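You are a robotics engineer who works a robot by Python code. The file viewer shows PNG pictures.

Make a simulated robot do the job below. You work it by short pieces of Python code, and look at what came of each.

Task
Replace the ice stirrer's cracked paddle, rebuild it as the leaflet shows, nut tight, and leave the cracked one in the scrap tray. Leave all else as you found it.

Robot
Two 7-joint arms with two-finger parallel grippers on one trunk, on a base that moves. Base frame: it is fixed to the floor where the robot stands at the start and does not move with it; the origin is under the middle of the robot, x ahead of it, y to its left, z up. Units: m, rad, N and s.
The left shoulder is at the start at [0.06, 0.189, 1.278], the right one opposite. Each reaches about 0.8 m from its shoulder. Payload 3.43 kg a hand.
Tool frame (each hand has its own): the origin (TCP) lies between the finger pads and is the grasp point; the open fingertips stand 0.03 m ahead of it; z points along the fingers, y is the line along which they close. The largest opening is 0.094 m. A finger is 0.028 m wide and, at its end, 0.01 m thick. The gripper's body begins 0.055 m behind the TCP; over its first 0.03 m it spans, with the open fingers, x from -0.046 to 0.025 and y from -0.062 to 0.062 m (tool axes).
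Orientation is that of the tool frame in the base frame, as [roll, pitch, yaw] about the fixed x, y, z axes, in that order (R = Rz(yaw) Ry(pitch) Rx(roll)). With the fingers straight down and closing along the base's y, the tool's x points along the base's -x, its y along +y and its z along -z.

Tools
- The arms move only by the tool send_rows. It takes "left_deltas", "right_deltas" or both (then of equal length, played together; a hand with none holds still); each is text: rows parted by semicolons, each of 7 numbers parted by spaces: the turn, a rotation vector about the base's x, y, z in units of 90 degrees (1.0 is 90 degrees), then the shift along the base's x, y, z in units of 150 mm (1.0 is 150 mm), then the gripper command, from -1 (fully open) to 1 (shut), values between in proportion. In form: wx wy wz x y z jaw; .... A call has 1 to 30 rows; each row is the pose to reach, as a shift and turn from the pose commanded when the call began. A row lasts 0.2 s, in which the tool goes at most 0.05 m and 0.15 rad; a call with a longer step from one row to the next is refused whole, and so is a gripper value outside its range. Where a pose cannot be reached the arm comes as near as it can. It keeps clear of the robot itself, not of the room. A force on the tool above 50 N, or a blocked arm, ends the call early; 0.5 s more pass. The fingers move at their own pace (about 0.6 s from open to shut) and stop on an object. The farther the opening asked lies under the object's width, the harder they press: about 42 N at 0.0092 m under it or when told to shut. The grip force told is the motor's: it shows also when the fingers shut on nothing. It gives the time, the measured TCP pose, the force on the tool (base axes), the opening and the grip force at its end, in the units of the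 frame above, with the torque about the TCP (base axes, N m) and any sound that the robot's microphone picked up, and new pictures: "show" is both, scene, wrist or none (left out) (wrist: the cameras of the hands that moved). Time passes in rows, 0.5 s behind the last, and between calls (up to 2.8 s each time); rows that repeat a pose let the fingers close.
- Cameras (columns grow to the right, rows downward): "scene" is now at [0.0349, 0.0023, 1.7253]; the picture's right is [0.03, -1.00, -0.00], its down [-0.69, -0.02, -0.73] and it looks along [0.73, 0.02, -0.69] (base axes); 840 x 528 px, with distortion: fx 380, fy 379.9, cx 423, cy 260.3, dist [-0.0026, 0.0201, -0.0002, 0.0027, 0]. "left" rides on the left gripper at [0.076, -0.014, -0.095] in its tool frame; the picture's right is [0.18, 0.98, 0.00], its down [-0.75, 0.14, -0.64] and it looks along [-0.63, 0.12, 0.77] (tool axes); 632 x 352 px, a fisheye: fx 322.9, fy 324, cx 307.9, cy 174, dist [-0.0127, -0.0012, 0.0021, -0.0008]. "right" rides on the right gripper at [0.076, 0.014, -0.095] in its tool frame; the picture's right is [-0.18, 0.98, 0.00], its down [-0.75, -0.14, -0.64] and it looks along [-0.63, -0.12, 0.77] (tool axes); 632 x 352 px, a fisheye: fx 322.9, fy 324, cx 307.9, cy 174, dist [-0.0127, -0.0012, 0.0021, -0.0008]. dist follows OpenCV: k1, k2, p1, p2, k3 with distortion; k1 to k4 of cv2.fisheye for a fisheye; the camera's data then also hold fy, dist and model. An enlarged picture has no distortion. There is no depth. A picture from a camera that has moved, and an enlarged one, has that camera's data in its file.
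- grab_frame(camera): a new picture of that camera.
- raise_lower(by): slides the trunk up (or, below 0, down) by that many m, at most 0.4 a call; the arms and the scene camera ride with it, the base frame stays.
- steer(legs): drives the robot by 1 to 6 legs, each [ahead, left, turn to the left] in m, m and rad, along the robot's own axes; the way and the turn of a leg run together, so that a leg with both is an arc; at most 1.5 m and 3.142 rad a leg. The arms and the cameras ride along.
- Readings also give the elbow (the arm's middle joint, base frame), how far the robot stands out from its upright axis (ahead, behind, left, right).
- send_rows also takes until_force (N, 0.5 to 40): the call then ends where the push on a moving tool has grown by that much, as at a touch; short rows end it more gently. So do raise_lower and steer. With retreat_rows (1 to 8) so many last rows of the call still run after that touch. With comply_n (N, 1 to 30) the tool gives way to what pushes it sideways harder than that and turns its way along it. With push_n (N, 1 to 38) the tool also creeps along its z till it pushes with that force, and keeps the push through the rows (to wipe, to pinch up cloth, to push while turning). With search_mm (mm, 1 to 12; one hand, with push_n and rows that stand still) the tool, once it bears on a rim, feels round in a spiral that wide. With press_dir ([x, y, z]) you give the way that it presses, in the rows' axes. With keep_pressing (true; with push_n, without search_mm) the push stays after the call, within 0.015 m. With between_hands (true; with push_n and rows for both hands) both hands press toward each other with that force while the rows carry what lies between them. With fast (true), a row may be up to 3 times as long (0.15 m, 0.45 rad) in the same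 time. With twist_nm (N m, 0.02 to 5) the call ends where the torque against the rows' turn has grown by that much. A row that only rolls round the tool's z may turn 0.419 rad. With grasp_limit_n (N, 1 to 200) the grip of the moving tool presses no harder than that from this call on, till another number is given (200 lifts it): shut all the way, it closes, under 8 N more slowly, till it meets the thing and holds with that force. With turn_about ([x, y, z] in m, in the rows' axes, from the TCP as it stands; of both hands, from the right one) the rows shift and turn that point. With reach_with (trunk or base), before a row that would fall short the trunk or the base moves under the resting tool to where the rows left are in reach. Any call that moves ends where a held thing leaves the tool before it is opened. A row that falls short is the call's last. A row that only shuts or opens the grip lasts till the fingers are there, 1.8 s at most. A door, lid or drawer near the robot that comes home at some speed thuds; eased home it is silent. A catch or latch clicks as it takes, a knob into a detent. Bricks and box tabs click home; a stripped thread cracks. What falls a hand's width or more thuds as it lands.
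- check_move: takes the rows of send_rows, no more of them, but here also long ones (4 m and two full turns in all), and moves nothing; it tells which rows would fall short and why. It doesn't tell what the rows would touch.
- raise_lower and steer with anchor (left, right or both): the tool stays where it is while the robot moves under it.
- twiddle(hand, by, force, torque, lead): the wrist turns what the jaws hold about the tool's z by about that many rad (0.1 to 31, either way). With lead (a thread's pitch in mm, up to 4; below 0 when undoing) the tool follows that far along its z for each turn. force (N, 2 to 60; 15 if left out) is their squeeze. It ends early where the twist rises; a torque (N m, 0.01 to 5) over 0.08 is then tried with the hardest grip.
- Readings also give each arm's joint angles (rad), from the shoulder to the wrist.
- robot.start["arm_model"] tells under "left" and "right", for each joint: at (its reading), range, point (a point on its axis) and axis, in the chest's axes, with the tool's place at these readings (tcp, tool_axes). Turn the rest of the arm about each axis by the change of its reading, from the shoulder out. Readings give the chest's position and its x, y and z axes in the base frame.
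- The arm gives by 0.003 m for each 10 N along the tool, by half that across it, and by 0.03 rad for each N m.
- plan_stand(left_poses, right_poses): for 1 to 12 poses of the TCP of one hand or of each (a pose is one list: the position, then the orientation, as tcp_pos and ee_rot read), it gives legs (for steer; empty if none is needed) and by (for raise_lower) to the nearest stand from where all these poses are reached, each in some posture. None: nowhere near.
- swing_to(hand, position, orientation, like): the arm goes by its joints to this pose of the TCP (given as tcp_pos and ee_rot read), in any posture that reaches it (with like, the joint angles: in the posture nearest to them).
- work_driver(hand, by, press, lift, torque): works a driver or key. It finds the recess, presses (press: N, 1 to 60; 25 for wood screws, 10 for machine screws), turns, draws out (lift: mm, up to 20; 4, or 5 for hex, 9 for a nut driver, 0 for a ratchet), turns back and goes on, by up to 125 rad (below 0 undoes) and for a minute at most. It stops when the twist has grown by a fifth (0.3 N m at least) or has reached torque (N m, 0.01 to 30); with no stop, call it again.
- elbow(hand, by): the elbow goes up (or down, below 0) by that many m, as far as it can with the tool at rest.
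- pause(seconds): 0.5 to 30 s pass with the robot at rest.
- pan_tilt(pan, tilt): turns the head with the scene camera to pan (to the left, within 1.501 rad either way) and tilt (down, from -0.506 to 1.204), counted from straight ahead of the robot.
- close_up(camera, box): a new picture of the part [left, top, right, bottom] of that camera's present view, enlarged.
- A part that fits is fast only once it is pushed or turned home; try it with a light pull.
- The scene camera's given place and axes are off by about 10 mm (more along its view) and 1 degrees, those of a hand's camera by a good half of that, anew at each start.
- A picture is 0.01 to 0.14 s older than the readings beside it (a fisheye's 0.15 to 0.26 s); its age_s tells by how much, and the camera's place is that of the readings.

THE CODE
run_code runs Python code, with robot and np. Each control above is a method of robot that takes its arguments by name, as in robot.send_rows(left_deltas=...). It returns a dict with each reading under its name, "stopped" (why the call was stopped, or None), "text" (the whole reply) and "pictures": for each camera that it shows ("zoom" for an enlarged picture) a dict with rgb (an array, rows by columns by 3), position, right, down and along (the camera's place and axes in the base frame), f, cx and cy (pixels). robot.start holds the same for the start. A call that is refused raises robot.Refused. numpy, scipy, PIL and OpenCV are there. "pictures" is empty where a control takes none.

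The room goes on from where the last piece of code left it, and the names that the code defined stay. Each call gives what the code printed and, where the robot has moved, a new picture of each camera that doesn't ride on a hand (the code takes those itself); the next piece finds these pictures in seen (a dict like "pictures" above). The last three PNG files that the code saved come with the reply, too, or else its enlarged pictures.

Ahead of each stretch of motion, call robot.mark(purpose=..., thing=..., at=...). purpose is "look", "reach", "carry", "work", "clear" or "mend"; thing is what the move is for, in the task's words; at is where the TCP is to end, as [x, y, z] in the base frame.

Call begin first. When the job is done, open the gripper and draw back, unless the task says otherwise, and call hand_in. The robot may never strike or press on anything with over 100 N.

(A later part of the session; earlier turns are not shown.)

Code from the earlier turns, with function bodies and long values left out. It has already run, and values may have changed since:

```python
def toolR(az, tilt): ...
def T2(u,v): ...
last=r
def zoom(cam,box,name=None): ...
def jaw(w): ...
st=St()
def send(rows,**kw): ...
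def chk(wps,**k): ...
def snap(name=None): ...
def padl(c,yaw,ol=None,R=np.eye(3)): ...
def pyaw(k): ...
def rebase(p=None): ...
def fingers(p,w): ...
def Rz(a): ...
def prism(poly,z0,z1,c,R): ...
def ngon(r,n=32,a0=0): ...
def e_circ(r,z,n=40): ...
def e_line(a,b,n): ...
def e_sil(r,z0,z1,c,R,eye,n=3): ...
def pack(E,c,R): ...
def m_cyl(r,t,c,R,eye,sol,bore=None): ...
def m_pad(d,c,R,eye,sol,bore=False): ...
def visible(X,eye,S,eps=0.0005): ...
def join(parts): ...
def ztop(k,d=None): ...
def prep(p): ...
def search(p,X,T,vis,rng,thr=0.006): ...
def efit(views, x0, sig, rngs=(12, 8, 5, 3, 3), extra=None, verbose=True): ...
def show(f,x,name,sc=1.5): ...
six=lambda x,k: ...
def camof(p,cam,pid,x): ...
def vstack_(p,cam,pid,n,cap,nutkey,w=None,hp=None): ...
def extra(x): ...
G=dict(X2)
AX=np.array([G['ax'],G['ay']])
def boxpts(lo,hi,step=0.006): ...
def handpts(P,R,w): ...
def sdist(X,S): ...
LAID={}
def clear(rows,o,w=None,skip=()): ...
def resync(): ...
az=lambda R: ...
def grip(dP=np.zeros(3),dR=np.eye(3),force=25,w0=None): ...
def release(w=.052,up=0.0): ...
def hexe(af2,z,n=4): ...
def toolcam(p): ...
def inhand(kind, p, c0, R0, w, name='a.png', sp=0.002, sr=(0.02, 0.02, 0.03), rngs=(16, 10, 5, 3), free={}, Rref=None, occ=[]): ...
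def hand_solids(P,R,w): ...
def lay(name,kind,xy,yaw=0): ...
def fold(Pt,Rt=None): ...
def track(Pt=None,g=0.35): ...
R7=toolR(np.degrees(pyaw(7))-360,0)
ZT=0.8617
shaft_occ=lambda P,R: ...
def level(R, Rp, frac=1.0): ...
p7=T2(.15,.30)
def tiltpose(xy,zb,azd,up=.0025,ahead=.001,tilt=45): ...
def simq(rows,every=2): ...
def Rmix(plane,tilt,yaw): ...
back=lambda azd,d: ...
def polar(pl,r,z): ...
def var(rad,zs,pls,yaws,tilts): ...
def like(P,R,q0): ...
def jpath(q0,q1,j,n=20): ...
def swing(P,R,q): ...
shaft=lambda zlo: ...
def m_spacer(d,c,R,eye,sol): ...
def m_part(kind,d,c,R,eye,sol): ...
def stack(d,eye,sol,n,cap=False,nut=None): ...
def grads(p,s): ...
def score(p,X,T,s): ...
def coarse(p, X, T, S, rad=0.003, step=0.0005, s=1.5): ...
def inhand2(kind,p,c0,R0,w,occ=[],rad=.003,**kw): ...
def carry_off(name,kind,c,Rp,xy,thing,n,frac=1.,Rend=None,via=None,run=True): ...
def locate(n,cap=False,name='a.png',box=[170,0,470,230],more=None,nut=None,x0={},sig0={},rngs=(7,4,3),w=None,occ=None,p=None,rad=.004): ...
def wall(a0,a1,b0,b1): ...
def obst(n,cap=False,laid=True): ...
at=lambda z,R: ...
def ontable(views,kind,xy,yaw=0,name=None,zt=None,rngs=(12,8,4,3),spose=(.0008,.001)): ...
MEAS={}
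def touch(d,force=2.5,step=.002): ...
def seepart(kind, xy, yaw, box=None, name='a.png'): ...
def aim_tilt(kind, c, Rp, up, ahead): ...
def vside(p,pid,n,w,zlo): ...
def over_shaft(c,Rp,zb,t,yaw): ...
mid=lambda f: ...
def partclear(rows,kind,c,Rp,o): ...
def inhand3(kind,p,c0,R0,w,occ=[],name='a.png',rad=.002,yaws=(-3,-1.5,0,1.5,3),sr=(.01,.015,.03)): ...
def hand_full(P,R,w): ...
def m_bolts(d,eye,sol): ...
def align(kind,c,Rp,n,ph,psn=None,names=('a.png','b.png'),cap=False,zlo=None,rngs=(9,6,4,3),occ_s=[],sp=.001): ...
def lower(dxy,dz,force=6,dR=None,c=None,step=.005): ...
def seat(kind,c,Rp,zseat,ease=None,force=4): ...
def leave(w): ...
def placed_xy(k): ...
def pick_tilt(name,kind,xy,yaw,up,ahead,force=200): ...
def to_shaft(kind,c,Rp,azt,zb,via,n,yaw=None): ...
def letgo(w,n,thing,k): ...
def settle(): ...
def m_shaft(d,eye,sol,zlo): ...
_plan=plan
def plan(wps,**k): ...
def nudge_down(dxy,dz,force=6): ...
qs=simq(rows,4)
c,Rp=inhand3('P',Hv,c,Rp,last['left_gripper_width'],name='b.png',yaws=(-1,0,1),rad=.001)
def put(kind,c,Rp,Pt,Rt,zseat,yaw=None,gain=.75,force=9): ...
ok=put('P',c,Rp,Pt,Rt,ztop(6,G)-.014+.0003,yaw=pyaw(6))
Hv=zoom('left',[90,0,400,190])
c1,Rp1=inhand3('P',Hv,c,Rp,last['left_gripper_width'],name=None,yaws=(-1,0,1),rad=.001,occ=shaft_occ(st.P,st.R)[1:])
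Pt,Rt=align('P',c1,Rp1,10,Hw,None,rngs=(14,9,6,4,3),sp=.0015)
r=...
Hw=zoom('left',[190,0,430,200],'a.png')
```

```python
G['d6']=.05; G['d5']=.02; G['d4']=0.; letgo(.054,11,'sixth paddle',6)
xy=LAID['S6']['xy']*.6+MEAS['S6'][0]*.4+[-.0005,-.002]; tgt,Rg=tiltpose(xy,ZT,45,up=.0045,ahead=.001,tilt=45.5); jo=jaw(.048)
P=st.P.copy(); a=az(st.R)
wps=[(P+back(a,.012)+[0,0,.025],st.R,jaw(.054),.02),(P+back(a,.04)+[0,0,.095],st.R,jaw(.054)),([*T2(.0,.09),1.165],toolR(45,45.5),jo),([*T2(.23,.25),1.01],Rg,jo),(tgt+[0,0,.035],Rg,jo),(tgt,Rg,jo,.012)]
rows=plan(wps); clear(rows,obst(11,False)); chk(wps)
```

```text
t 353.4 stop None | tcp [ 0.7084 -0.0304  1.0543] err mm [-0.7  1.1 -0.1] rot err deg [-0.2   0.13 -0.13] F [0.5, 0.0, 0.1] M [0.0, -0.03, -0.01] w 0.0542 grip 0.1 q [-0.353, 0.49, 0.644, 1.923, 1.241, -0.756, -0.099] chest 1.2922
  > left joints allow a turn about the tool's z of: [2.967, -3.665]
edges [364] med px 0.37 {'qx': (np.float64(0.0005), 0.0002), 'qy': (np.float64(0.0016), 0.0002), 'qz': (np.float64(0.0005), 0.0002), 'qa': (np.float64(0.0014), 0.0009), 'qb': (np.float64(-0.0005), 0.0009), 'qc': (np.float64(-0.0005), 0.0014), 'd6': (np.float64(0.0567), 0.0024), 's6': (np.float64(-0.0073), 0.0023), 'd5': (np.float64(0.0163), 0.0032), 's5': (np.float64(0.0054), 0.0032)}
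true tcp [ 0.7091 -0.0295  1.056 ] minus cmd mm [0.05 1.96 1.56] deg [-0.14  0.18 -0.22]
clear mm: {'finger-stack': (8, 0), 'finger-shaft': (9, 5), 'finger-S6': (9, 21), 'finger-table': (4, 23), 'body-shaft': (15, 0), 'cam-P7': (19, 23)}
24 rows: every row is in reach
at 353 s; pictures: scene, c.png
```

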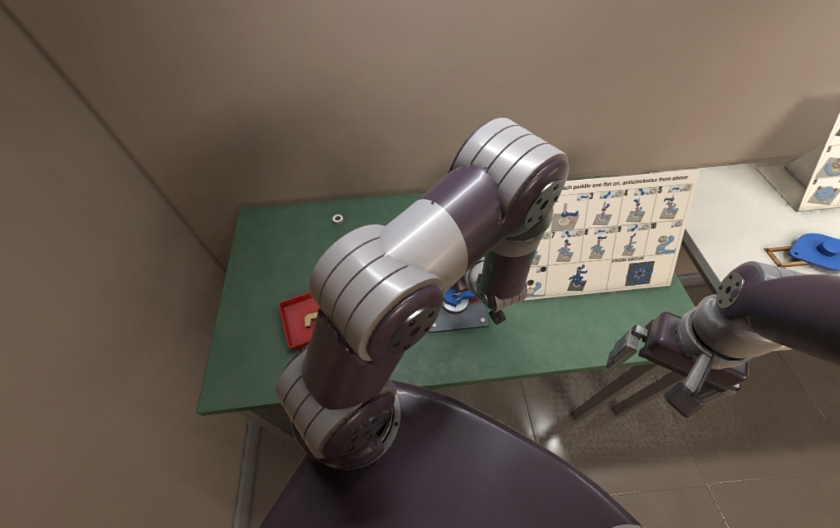

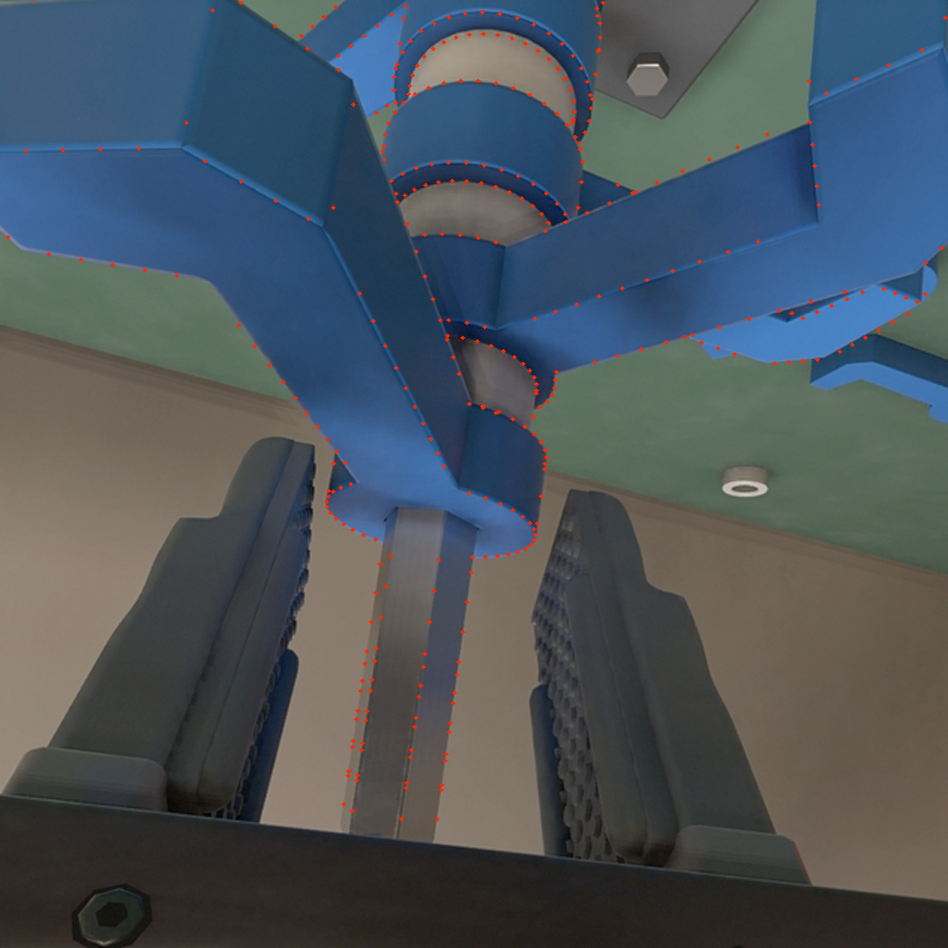

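```python
wps=[(P+back(a,.012)+[0,0,.025],st.R,jaw(.054),.02),(P+back(a,.045)+[0,0,.115],st.R,jaw(.054)),([*T2(.0,.09),1.175],toolR(45,45.5),jo),([*T2(.23,.25),1.01],Rg,jo),(tgt+[0,0,.035],Rg,jo),(tgt,Rg,jo,.012)]
rows=plan(wps); clear(rows,obst(11,False)); chk(wps)
robot.mark(purpose='reach',thing='spacer',at=list(tgt)); r=send(rows)
c,Rp=pick_tilt('S6','S',xy,0,.003,.0005)
if c is not None and .026<last['left_gripper_width']<.03:
    rows,Ph,Rh=to_shaft('S',c,Rp,5,1.0945,[([*T2(.18,.19),1.10],.45),([*T2(.04,.05),1.178],.9)],11)
    robot.mark(purpose='carry',thing='spacer',at=list(Ph+[0,0,ztop(6,G)-1.0945])); send(rows); settle()
    Hw=zoom('left',[215,0,405,220]); c,Rp=inhand3('S',Hw,c,Rp,last['left_gripper_width'],name=None,rad=.001,occ=shaft_occ(st.P,st.R)[1:])
    Hw=zoom('left',[160,0,480,190]); Pt,Rt=align('S',c,Rp,11,Hw,None,names=('c.png',),rngs=(14,9,6,4,3),sp=.0015)
```

```text
clear mm: {'finger-stack': (8, 0), 'finger-shaft': (17, 1), 'finger-S6': (9, 22), 'finger-table': (4, 24), 'body-shaft': (15, 0), 'cam-P7': (19, 24)}
25 rows: every row is in reach
t 359.6 stop None | tcp [0.7867 0.3929 0.8973] err mm [ 1.4 -1.1  0.1] rot err deg [ 0.1  -0.13 -0.13] F [-0.6, -0.2, 0.3] M [-0.02, 0.0, 0.03] w 0.0484 grip 0.1 q [0.747, 1.395, 0.389, 0.792, 0.068, -0.234, -0.051] chest 1.2915
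  > left joints allow a turn about the tool's z of: [2.967, -5.76]
coarse mm [ 1.24 -0.62  0.82]
edges [132] med px 0.2 {'hx': (np.float64(-0.0), 0.0001), 'hy': (np.float64(-0.0), 0.0), 'hz': (np.float64(0.0001), 0.0003), 'ha': (np.float64(0.0003), 0.0022), 'hb': (np.float64(-0.001), 0.0022)}
in tool [0.0104 0.0005 0.0252] rot vs expected deg [ 0.02 -0.06  0.  ]
shift mm [-0.68  0.03 -3.06]
t 361.3 stop None | tcp [0.786  0.3929 0.894 ] err mm [ 1.1 -0.8 -0.2] rot err deg [ 0.01  0.02 -0.02] F [0.1, 0.5, -0.6] M [0.04, -0.01, 0.02] w 0.0283 grip 41.6 q [0.749, 1.403, 0.386, 0.785, 0.065, -0.229, -0.049] chest 1.2915
  > left joints allow a turn about the tool's z of: [2.967, -5.76]
80.5 [ 0.008  -0.0004  0.0231] [ 0.08 -0.1   0.  ]
level deg 0.1206556006684101 corner above bottom mm 2.8314541691401587
clear mm: {'finger-shaft': (6, 21), 'finger-table': (11, 0)}
part clear mm: {'shaft': (24, 16)}
23 rows: every row is in reach
off axis at stud top [np.float64(0.0), np.float64(0.0)]
t 366.7 stop None | tcp [ 0.7067 -0.0217  1.1283] err mm [-0.2  1.  -0.1] rot err deg [ 0.07 -0.03  0.05] F [0.5, 0.0, -1.6] M [0.0, -0.01, 0.01] w 0.028 grip 42.3 q [0.016, -0.007, 0.86, 2.105, 0.07, -0.611, -0.021] chest 1.2938
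  > left joints allow a turn about the tool's z of: [2.967, -2.967]
t 367.2 stop None | tcp [ 0.7067 -0.022   1.1285] err mm [-0.2  0.7  0.1] rot err deg [ 0.03 -0.03  0.01] F [0.3, -0.6, -0.3] M [0.02, 0.04, 0.01] w 0.028 grip 41.8 q [0.014, -0.007, 0.86, 2.105, 0.073, -0.611, -0.021] chest 1.2938
67.0 [ 0.0079 -0.0003  0.0232] [0.04 0.03 0.  ]
edges [165] med px 0.34 {'Tx': (np.float64(0.0005), 0.0003), 'Ty': (np.float64(0.0014), 0.0001), 'Tz': (np.float64(0.0012), 0.0002), 'Ta': (np.float64(0.0014), 0.001), 'Tb': (np.float64(-0.0002), 0.0013), 'Tc': (np.float64(0.0002), 0.0014)}
tool minus cmd mm [-0.03  1.79  1.36] | part top [ 0.7178 -0.0201  1.1078] off axis mm [0.11 1.97] tilt deg [-0.   -0.19] yaw -40.0
at 367 s; pictures: scene, b.png, a.png, c.png
```

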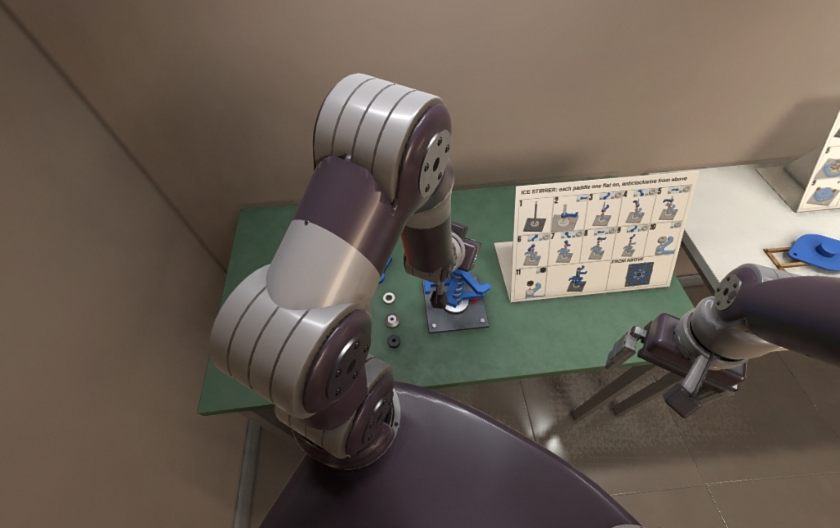

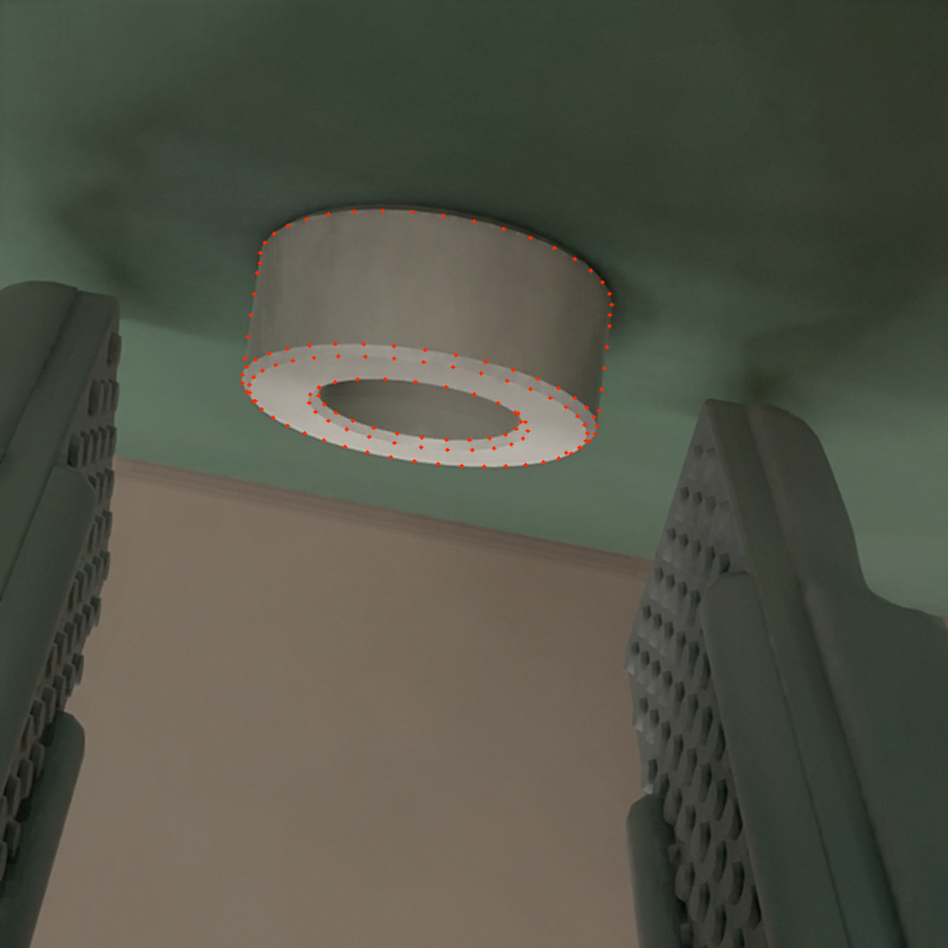

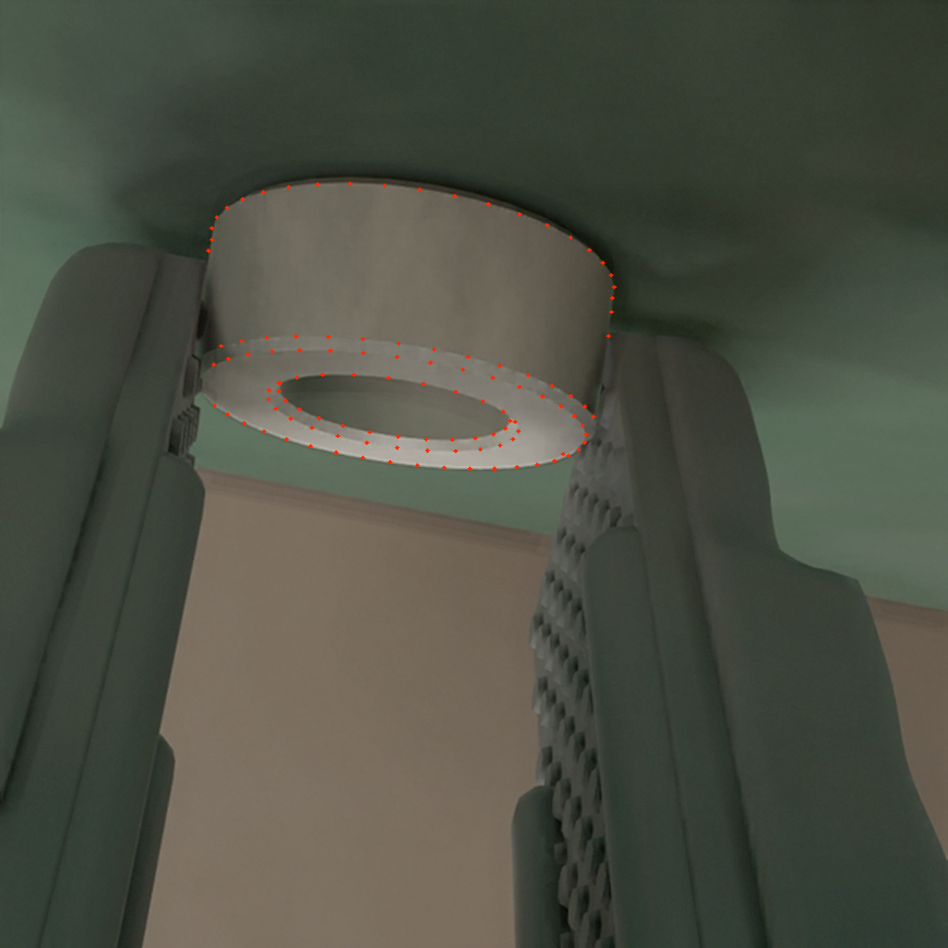

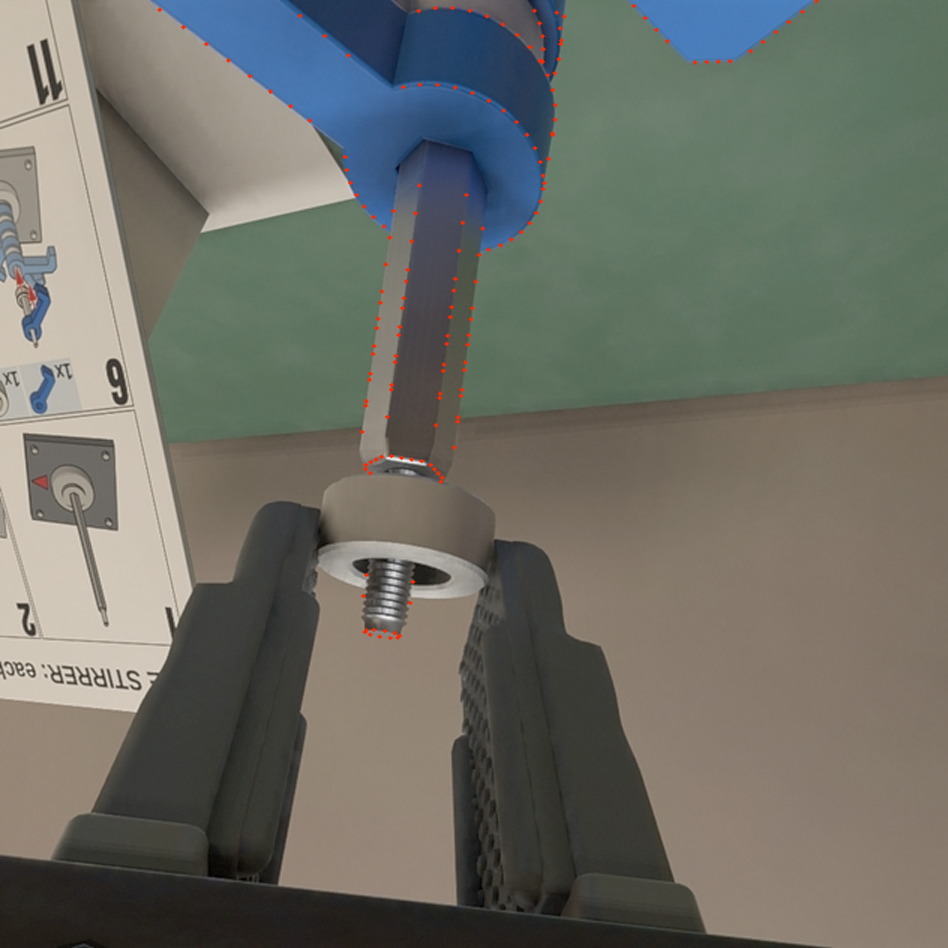

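```python
def lower(dxy,dz,force=6,dR=None,c=None,step=.005):
    P0=st.P.copy(); R0=st.R.copy(); R1=R0 if dR is None else dR@R0; dd=np.r_[dxy,0]+(R0@c-R1@c if dR is not None else 0); n=int(np.ceil((dz-.003)/step))
    rows=[(P0+dd+[0,0,-.001],R1,st.j),(P0+dd+[0,0,-.003],R1,st.j)]+[(P0+dd+[0,0,-.003-(dz-.003)*k/n],R1,st.j) for k in range(1,n+1)]
    r=send(rows,until_force=force)
    if r['stopped']: st.P=np.r_[(P0+dd)[:2],track(g=0)[2]]; st.R=R1
    return r
ok=put('S',c,Rp,Pt,Rt,ztop(6,G)+.0003,gain=.95); print(ok)
Hw=zoom('left',[190,0,430,200],'a.png')
```

```text
t 368.7 stop stopped in row 5 (left hand): the force on the tool changed by as much as was asked; the commanded pose now lies on the row's line, as far along as the tool got | tcp [ 0.7078 -0.0259  1.1223] err mm [0. 0. 0.] rot err deg [0. 0. 0.] F [-0.2, 0.0, 0.0] M [0.01, 0.0, 0.02] w 0.028 grip 42.7 q [-0.003, 0.01, 0.873, 2.093, 0.094, -0.63, -0.026] chest 1.2938
  > left joints allow a turn about the tool's z of: [2.967, -2.967]
  > stopped in row 5 (left hand): the force on the tool changed by as much as was asked; the commanded pose now lies on the row's line, as far along as the tool got
blocked; part bottom z 1.0885093070065024
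False
at 369 s; pictures: scene, a.png
```

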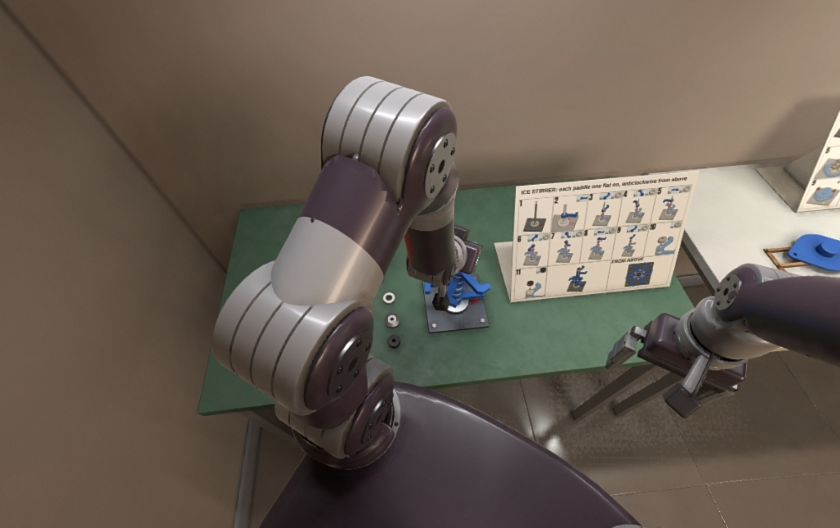

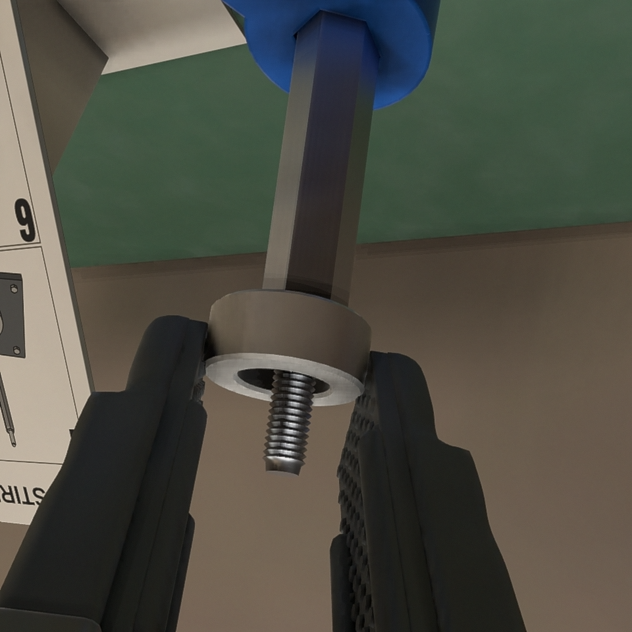

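```python
Hw=zoom('left',[160,0,480,190]); Pt,Rt=align('S',c,Rp,11,Hw,None,names=('c.png',),rngs=(14,9,6,4,3),sp=.002)
e=AX-(Pt+Rt@c)[:2]
if np.linalg.norm(e)<.0035:
    robot.mark(purpose='mend',thing='spacer',at=list(st.P+[0,0,-.014]))
    st.P=st.P+.6*(Pt-st.P); r=nudge_down(e*.7,.015,force=9)
    if not r['stopped']:
        robot.mark(purpose='carry',thing='spacer',at=list(st.P+[0,0,ztop(6,G)-1.076])); r=seat('S',c,Rp,ztop(6,G)+.0003)
Hw=zoom('left',[190,0,430,200],'a.png')
```

```text
edges [183] med px 0.36 {'Tx': (np.float64(0.0003), 0.0003), 'Ty': (np.float64(-0.0), 0.0001), 'Tz': (np.float64(0.0017), 0.0002), 'Ta': (np.float64(0.0014), 0.0009), 'Tb': (np.float64(0.0001), 0.0012), 'Tc': (np.float64(0.0007), 0.0014)}
tool minus cmd mm [ 0.31 -1.68  1.66] | part top [ 0.718  -0.024   1.1022] off axis mm [ 0.33 -1.89] tilt deg [-0.04 -0.28] yaw -39.92
t 370.2 stop None | tcp [ 0.7058 -0.0237  1.1071] err mm [-0.9 -0.9 -1.4] rot err deg [ 0.15 -0.02  0.13] F [-2.1, -0.9, -0.2] M [0.03, 0.02, 0.0] w 0.028 grip 42.0 q [0.007, 0.054, 0.908, 2.063, 0.077, -0.675, -0.016] chest 1.2938
  > left joints allow a turn about the tool's z of: [2.967, -2.967]
t 371.3 stop None | tcp [ 0.7068 -0.0237  1.0735] err mm [ 0.7 -0.6 -0.8] rot err deg [ 0.15 -0.02  0.13] F [-0.9, -0.4, 0.7] M [0.0, 0.05, 0.01] w 0.028 grip 41.5 q [0.007, 0.159, 0.977, 1.983, 0.068, -0.77, -0.005] chest 1.2938
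  > left joints allow a turn about the tool's z of: [2.967, -2.967]
t 372.6 stop stopped in row 4 (left hand): the force on the tool changed by as much as was asked; the commanded pose now lies on the row's line, as far along as the tool got | tcp [ 0.7064 -0.0238  1.0676] err mm [0. 0. 0.] rot err deg [0. 0. 0.] F [-2.3, 0.6, -0.8] M [0.01, 0.04, 0.02] w 0.028 grip 41.9 q [0.005, 0.178, 0.988, 1.967, 0.07, -0.784, -0.003] chest 1.2937
  > left joints allow a turn about the tool's z of: [2.967, -2.967]
  > stopped in row 4 (left hand): the force on the tool changed by as much as was asked; the commanded pose now lies on the row's line, as far along as the tool got
part bottom z 1.033334543741546 seat 1.0343796959041185
at 373 s; pictures: scene, c.png, a.png
```

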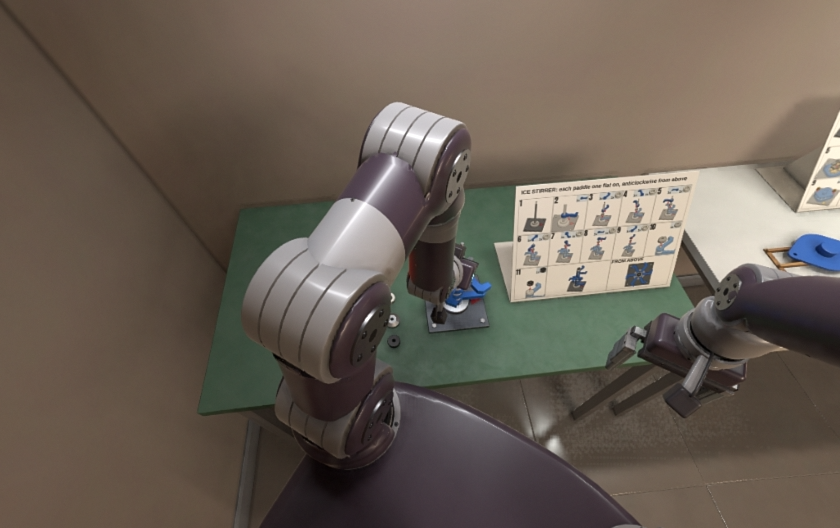

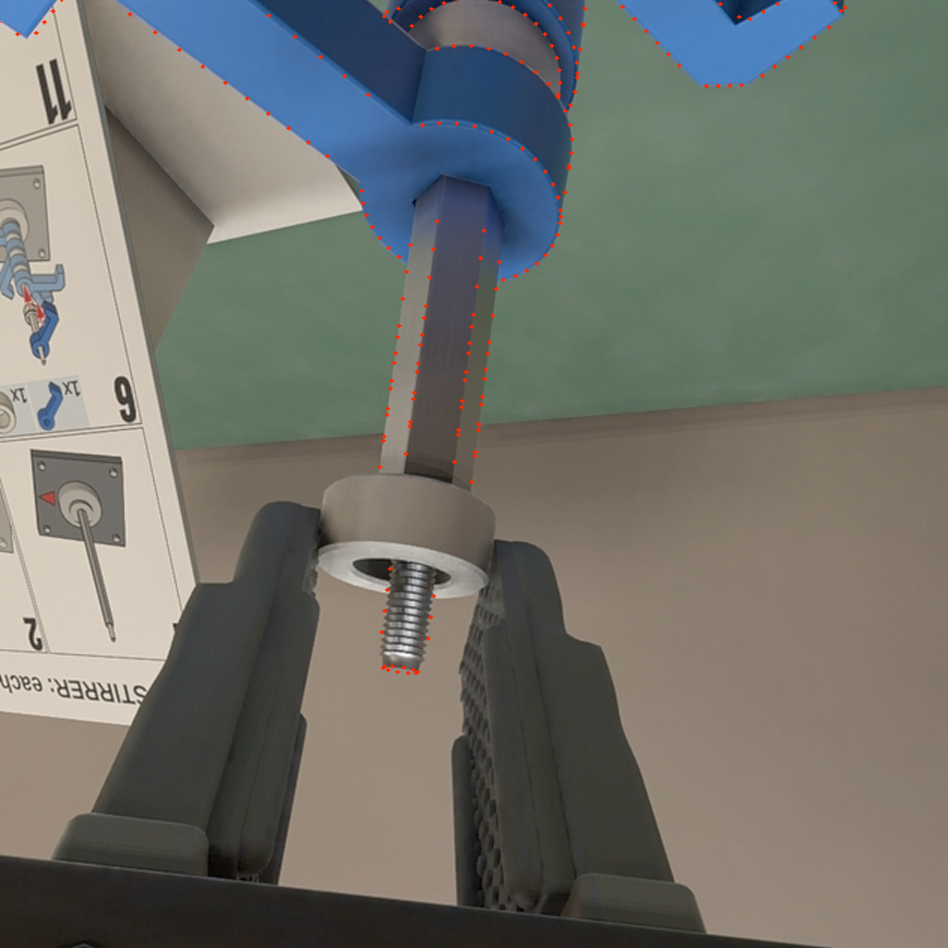

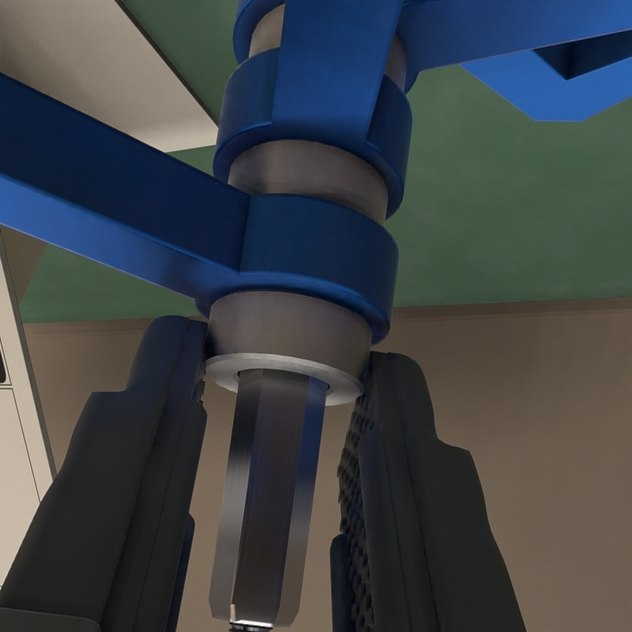

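```python
import inspect
letgo(.048,12,'spacer',6)
print(LAID.keys(), MEAS.keys()); print({k:v for k,v in LAID.items()}); print(st.P,az(st.R))
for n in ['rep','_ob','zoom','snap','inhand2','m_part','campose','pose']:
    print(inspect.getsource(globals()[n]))
```

```text
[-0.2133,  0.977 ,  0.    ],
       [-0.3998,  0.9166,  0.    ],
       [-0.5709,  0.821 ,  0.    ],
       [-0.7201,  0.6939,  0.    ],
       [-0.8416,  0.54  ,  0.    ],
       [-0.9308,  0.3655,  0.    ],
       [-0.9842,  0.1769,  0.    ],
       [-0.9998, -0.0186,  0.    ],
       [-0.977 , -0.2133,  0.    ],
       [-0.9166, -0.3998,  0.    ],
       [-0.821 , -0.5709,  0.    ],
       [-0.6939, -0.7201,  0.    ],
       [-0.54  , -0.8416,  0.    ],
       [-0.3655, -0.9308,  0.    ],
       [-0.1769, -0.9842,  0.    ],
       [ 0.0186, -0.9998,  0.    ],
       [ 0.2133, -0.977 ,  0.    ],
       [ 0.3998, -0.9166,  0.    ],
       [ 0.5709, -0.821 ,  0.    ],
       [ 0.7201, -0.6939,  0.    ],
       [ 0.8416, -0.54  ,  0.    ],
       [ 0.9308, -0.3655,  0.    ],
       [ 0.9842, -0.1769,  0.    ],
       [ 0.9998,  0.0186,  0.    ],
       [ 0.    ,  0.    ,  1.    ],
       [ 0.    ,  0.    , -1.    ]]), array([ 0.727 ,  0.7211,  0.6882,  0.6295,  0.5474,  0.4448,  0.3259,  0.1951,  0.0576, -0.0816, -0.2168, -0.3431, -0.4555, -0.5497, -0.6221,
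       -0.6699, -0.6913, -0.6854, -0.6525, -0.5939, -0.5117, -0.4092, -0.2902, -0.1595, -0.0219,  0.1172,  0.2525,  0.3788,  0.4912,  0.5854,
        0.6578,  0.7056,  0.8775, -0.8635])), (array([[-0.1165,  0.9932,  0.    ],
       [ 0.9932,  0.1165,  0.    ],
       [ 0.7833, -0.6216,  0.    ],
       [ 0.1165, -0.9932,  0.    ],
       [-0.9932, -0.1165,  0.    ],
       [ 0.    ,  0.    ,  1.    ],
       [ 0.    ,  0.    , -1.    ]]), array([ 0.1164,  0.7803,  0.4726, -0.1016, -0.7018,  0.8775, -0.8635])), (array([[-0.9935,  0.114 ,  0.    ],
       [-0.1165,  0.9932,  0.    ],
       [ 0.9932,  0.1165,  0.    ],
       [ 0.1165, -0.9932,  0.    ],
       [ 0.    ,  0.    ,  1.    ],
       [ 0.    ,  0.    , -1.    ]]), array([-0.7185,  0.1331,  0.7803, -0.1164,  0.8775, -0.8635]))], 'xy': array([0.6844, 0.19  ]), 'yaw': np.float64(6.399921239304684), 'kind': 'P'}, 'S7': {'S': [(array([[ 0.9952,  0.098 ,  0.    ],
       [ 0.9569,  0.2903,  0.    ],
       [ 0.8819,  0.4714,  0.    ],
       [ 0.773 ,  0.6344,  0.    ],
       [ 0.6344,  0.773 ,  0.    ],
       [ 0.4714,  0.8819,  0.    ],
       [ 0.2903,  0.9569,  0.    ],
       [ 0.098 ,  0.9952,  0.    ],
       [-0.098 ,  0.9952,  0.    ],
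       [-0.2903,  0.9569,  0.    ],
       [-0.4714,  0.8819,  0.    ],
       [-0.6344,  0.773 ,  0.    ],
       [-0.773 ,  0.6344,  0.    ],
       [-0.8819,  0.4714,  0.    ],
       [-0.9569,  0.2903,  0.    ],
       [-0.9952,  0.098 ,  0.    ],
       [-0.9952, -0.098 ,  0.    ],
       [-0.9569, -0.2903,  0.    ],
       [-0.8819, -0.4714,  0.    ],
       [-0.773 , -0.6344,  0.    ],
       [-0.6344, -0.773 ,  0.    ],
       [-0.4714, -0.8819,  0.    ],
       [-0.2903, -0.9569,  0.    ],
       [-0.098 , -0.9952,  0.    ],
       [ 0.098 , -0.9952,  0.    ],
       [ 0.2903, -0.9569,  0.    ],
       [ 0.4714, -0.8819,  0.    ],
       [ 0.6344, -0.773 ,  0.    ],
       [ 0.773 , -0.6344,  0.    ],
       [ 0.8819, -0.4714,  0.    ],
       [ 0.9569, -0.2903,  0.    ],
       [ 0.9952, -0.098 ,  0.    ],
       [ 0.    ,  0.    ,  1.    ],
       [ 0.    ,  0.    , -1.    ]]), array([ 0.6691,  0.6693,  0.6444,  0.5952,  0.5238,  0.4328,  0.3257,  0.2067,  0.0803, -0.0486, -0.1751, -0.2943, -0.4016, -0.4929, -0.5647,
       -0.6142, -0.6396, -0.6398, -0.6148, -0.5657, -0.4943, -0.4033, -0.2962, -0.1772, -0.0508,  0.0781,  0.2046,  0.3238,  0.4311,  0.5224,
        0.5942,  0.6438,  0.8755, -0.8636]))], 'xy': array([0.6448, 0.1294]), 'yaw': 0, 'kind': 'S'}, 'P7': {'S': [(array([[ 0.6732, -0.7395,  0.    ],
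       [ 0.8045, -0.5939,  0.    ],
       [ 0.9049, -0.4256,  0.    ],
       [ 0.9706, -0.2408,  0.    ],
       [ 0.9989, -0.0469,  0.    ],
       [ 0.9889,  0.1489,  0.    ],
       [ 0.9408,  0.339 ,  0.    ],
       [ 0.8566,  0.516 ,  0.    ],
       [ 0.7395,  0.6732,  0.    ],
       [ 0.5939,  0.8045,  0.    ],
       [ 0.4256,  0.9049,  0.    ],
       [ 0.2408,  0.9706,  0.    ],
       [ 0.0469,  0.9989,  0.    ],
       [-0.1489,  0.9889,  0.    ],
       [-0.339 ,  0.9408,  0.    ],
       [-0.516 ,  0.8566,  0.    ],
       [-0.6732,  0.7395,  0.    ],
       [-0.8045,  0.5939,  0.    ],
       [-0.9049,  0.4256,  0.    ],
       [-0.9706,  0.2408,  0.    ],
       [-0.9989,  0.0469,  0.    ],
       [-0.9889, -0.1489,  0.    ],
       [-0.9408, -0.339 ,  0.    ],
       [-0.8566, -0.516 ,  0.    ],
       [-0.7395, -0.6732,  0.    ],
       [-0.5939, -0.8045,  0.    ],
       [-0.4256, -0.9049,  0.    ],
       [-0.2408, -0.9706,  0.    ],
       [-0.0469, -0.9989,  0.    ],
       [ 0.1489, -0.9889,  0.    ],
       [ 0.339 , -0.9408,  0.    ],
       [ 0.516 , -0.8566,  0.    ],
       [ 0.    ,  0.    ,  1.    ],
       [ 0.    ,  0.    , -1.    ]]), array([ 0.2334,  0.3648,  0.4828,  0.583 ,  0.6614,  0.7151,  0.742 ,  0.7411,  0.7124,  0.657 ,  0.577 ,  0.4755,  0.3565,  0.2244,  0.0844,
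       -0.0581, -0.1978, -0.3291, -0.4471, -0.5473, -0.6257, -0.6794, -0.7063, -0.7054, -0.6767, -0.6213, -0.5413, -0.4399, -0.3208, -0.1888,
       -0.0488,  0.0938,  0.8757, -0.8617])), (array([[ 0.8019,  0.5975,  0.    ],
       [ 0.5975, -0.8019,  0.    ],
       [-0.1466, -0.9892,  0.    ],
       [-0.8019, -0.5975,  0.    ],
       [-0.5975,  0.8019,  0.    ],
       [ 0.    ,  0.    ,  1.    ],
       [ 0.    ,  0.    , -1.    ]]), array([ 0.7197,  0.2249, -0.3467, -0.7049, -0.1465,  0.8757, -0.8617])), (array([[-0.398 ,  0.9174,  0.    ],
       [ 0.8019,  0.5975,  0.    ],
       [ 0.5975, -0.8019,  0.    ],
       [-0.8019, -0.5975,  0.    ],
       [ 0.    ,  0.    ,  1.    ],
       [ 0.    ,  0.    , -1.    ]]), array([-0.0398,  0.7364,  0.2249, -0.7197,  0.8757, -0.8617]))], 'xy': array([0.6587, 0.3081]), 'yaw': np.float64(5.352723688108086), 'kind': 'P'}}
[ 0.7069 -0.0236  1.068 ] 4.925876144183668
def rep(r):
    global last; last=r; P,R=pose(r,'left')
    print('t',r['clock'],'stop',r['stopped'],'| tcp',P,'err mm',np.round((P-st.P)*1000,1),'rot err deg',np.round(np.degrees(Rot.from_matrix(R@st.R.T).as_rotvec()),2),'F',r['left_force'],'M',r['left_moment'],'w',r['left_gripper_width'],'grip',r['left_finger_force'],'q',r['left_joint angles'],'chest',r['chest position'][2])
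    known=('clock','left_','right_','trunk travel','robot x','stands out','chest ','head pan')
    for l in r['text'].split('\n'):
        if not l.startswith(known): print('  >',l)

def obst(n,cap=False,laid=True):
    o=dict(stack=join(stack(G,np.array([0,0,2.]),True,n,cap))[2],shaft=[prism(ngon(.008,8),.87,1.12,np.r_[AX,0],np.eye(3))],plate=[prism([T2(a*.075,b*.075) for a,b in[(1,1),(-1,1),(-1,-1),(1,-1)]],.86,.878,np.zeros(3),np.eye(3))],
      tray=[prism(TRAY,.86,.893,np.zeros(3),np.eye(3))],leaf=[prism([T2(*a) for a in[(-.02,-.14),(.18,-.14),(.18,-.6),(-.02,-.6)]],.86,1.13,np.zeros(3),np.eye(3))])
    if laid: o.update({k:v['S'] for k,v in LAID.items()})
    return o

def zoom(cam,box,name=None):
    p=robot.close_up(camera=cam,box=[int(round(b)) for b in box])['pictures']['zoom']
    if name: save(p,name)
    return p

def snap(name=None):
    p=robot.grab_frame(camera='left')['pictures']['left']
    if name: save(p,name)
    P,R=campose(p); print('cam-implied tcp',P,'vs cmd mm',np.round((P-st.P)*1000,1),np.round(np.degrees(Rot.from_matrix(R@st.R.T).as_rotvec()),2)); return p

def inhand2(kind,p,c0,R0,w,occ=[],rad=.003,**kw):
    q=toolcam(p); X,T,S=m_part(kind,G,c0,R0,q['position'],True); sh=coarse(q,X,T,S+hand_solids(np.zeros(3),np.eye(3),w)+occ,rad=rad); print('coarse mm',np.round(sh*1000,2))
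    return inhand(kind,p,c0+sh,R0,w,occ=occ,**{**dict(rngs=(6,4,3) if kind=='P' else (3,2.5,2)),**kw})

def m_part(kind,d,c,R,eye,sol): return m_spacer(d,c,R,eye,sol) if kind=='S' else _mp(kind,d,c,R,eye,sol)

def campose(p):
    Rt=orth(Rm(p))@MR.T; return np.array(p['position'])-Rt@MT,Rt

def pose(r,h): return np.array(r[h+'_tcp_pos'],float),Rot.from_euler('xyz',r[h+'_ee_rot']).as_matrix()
at 374 s; pictures: scene, c.png
```

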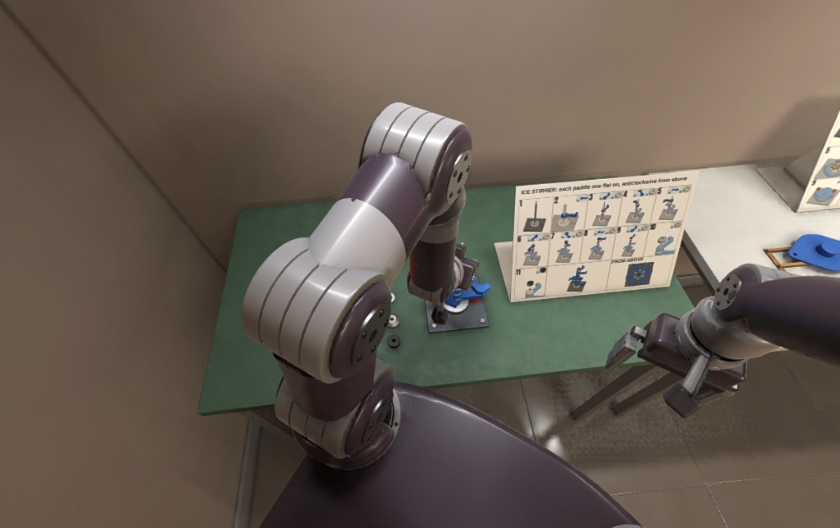

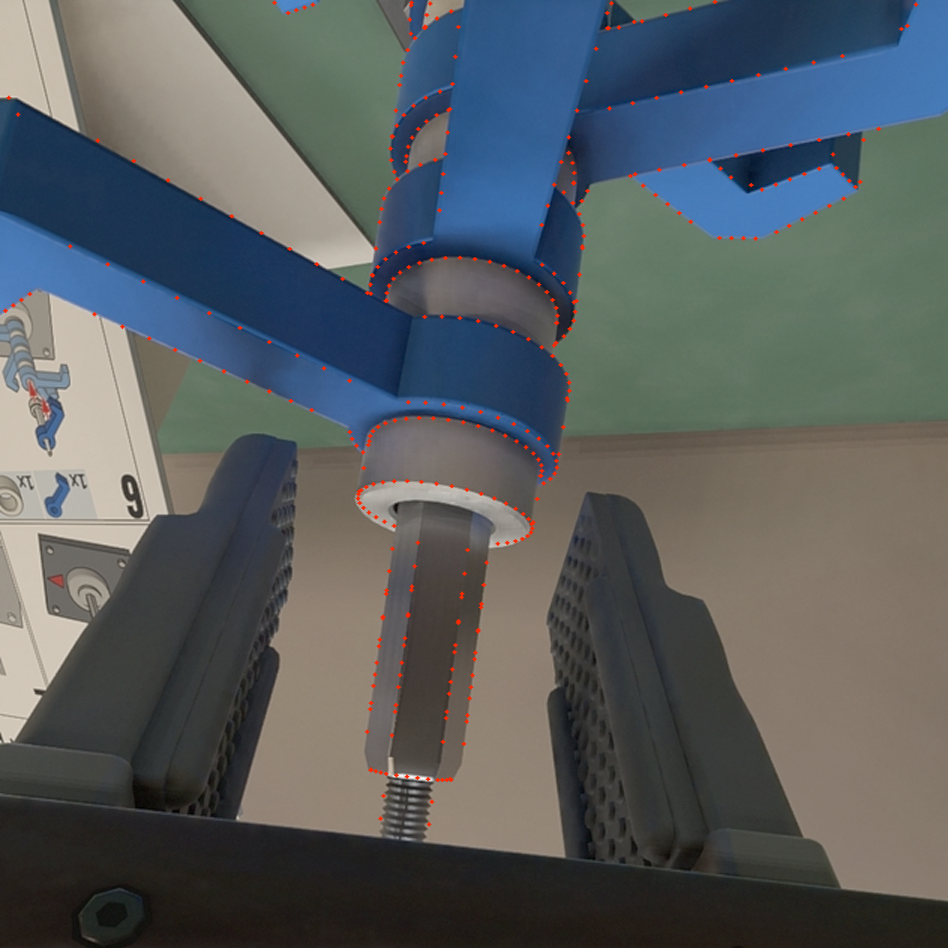

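```python
def short(): print({k:(np.round(v['xy'],4),round(float(np.degrees(v['yaw'])),1)) for k,v in LAID.items()})
short()
R7=toolR(-53.3,0); p7=(np.array([.6586,.3085])*.6+np.array([.6574,.3093])*.4)
wps=leave(.056); rows=plan(wps); o=obst(12,False); clear(rows,o); qs=simq(rows)
Pup=np.r_[p7,.955]; q7=like(Pup,R7,[0.827,0.969,0.421,1.117,0.066,0.656,-1.82])
jp=jpath(qs[-1],q7,jaw(.056),25); clear(jp,o)
for P_,R_,_ in jp[::2]: print(np.round(P_,3),round(np.degrees(np.arccos(-R_[2,2]))),round(az(R_)),'dist axis',round(np.linalg.norm(P_[:2]-AX),3))
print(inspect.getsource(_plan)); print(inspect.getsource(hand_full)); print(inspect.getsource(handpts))
```

```text
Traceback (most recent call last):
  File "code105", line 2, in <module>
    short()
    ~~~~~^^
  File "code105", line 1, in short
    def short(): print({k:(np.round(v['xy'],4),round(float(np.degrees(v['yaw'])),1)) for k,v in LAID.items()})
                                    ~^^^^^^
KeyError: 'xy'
at 374 s; pictures: none, as the robot has not moved
```

```python
print({k:[kk for kk in v] for k,v in LAID.items()})
R7=toolR(-53.3,0); p7=(np.array([.6586,.3085])*.6+np.array([.6574,.3093])*.4)
wps=leave(.056); rows=plan(wps); o=obst(12,False); clear(rows,o); qs=simq(rows)
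Pup=np.r_[p7,.955]; q7=like(Pup,R7,[0.827,0.969,0.421,1.117,0.066,0.656,-1.82])
jp=jpath(qs[-1],q7,jaw(.056),25); clear(jp,o)
for P_,R_,_ in jp[::2]: print(np.round(P_,3),round(np.degrees(np.arccos(-R_[2,2]))),round(az(R_)),'dist axis',round(np.linalg.norm(P_[:2]-AX),3))
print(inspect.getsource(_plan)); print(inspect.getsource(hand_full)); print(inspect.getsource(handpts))
```

```text
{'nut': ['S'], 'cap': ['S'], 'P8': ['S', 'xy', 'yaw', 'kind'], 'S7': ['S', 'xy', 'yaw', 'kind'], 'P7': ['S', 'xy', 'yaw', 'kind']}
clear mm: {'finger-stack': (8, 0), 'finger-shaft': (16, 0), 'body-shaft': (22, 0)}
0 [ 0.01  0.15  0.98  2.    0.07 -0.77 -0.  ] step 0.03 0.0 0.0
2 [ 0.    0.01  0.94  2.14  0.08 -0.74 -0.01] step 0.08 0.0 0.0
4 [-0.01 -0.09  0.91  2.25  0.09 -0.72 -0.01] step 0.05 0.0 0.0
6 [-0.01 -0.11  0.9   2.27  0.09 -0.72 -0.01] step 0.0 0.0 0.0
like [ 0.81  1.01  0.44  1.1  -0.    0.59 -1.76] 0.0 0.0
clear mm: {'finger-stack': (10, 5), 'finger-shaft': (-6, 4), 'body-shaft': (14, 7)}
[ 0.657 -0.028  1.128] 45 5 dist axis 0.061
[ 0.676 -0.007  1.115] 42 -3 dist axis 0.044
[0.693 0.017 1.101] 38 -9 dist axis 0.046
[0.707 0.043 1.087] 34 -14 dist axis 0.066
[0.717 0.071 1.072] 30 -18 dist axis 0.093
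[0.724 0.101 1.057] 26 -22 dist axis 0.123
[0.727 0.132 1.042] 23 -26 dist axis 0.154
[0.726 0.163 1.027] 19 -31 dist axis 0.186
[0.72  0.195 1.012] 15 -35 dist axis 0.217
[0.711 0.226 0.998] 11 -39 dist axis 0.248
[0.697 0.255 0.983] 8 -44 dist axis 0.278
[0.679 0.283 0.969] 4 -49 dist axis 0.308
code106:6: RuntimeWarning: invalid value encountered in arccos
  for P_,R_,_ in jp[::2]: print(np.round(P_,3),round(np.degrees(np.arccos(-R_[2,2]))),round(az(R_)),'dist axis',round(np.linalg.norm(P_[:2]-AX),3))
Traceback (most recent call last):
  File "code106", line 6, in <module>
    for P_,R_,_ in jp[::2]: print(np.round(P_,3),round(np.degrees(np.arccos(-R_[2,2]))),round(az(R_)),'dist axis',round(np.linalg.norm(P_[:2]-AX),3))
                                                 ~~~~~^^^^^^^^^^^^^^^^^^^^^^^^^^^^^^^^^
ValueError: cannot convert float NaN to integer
at 374 s; pictures: none, as the robot has not moved
```

```python
Pf=polar(17,.355,1.125); Rf=toolR(8,42)
wps=leave(.056); wps=[wps[0],(wps[1][0]+[-.005,0,0],wps[1][1],wps[1][2]),(Pf,Rf,jaw(.056))]
rows=plan(wps); clear(rows,o); qs=simq(rows); chk(wps)
jp=jpath(qs[-1],q7,jaw(.056),25); clear(jp,o)
for P_,R_,_ in jp[::2]: print(np.round(P_,3),round(np.degrees(np.arccos(min(1,-R_[2,2])))),round(az(R_)),'dist axis',round(np.linalg.norm(P_[:2]-AX),3))
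```

```text
clear mm: {'finger-stack': (9, 0), 'finger-shaft': (13, 5), 'body-shaft': (22, 0)}
0 [ 0.01  0.14  0.98  2.    0.07 -0.77 -0.  ] step 0.04 0.0 0.0
2 [ 0.    0.    0.94  2.15  0.08 -0.74 -0.01] step 0.09 0.0 0.0
4 [ 0.15 -0.09  0.88  2.26 -0.06 -0.67  0.01] step 0.13 0.0 0.0
6 [ 0.32 -0.03  0.83  2.19 -0.25 -0.6   0.06] step 0.08 0.0 0.0
8 [ 0.38  0.    0.8   2.16 -0.32 -0.57  0.08] step 0.02 0.0 0.0
9 [ 0.38  0.    0.8   2.16 -0.32 -0.57  0.08] step 0.0 0.0 0.0
10 rows: every row is in reach
clear mm: {}
[0.676 0.062 1.125] 42 8 dist axis 0.094
[0.685 0.089 1.112] 39 0 dist axis 0.116
[0.692 0.116 1.098] 35 -6 dist axis 0.14
[0.697 0.141 1.084] 32 -11 dist axis 0.165
[0.7   0.166 1.07 ] 28 -16 dist axis 0.189
[0.7   0.19  1.056] 25 -20 dist axis 0.213
[0.698 0.213 1.041] 21 -24 dist axis 0.235
[0.695 0.233 1.027] 18 -28 dist axis 0.256
[0.69  0.252 1.012] 14 -33 dist axis 0.276
[0.684 0.269 0.997] 11 -37 dist axis 0.293
[0.676 0.284 0.983] 7 -43 dist axis 0.309
[0.668 0.298 0.969] 4 -48 dist axis 0.324
[0.658 0.309 0.955] 0 -53 dist axis 0.336
at 374 s; pictures: scene
```

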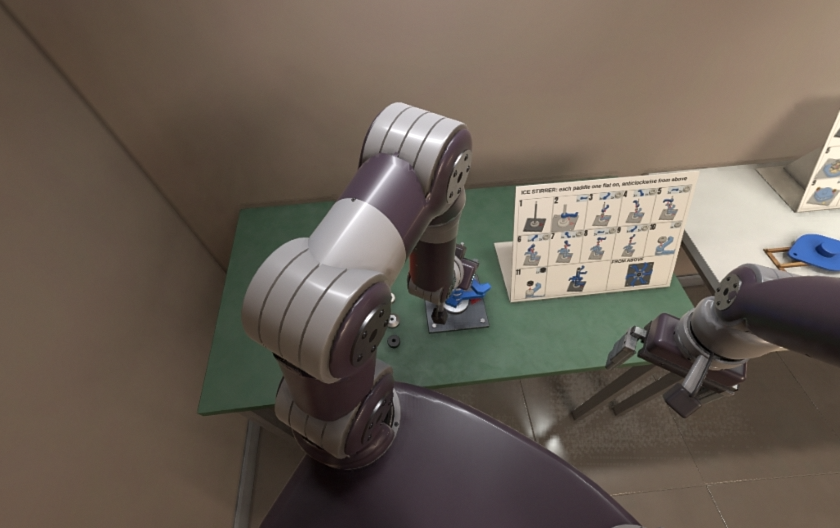

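```python
Pf=polar(17,.345,1.128)
wps=leave(.056); wps=[wps[0],(wps[1][0]+[-.007,0,0],wps[1][1],wps[1][2]),(Pf,Rf,jaw(.056))]
rows=plan(wps); clear(rows,o)
robot.mark(purpose='clear',thing='spacer',at=list(Pf))
r=send(rows)
if not r['stopped']:
    Pup=np.r_[p7,.945]; q7=like(Pup,R7,[0.827,0.969,0.421,1.117,0.066,0.656,-1.82])
    jp=jpath(np.array(last['left_joint angles']),q7,jaw(.056),25); clear(jp,o)
    robot.mark(purpose='reach',thing='paddle 7',at=[p7[0],p7[1],.893])
    swing(Pup,R7,q7); p=snap('a.png')
```

```text
clear mm: {'finger-stack': (10, 0), 'finger-shaft': (16, 0), 'body-shaft': (23, 0)}
t 376.0 stop None | tcp [0.666  0.0585 1.1264] err mm [ 0.1 -0.4 -1.6] rot err deg [ 0.11  0.02 -0.25] F [-0.2, -0.1, 0.1] M [-0.02, -0.02, 0.01] w 0.0553 grip 0.0 q [0.382, 0.0, 0.801, 2.199, -0.307, -0.6, 0.059] chest 1.2991
  > left joints allow a turn about the tool's z of: [3.142, -2.967]
like [ 0.81  1.05  0.44  1.08 -0.    0.58 -1.75] 0.0 0.0
clear mm: {}
t 378.2 stop None | tcp [0.6576 0.3095 0.9451] err mm [-0.5  0.7  0.1] rot err deg [ 0.16  0.08 -0.13] F [-0.6, 0.0, 0.4] M [0.04, 0.02, 0.02] w 0.0553 grip 0.1 q [0.813, 1.035, 0.417, 1.112, 0.002, 0.574, -1.763] chest 1.292
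cam-implied tcp [0.6569 0.3106 0.9451] vs cmd mm [-1.2  1.8  0.1] [ 0.02 -0.08 -0.24]
at 378 s; pictures: scene, a.png
```

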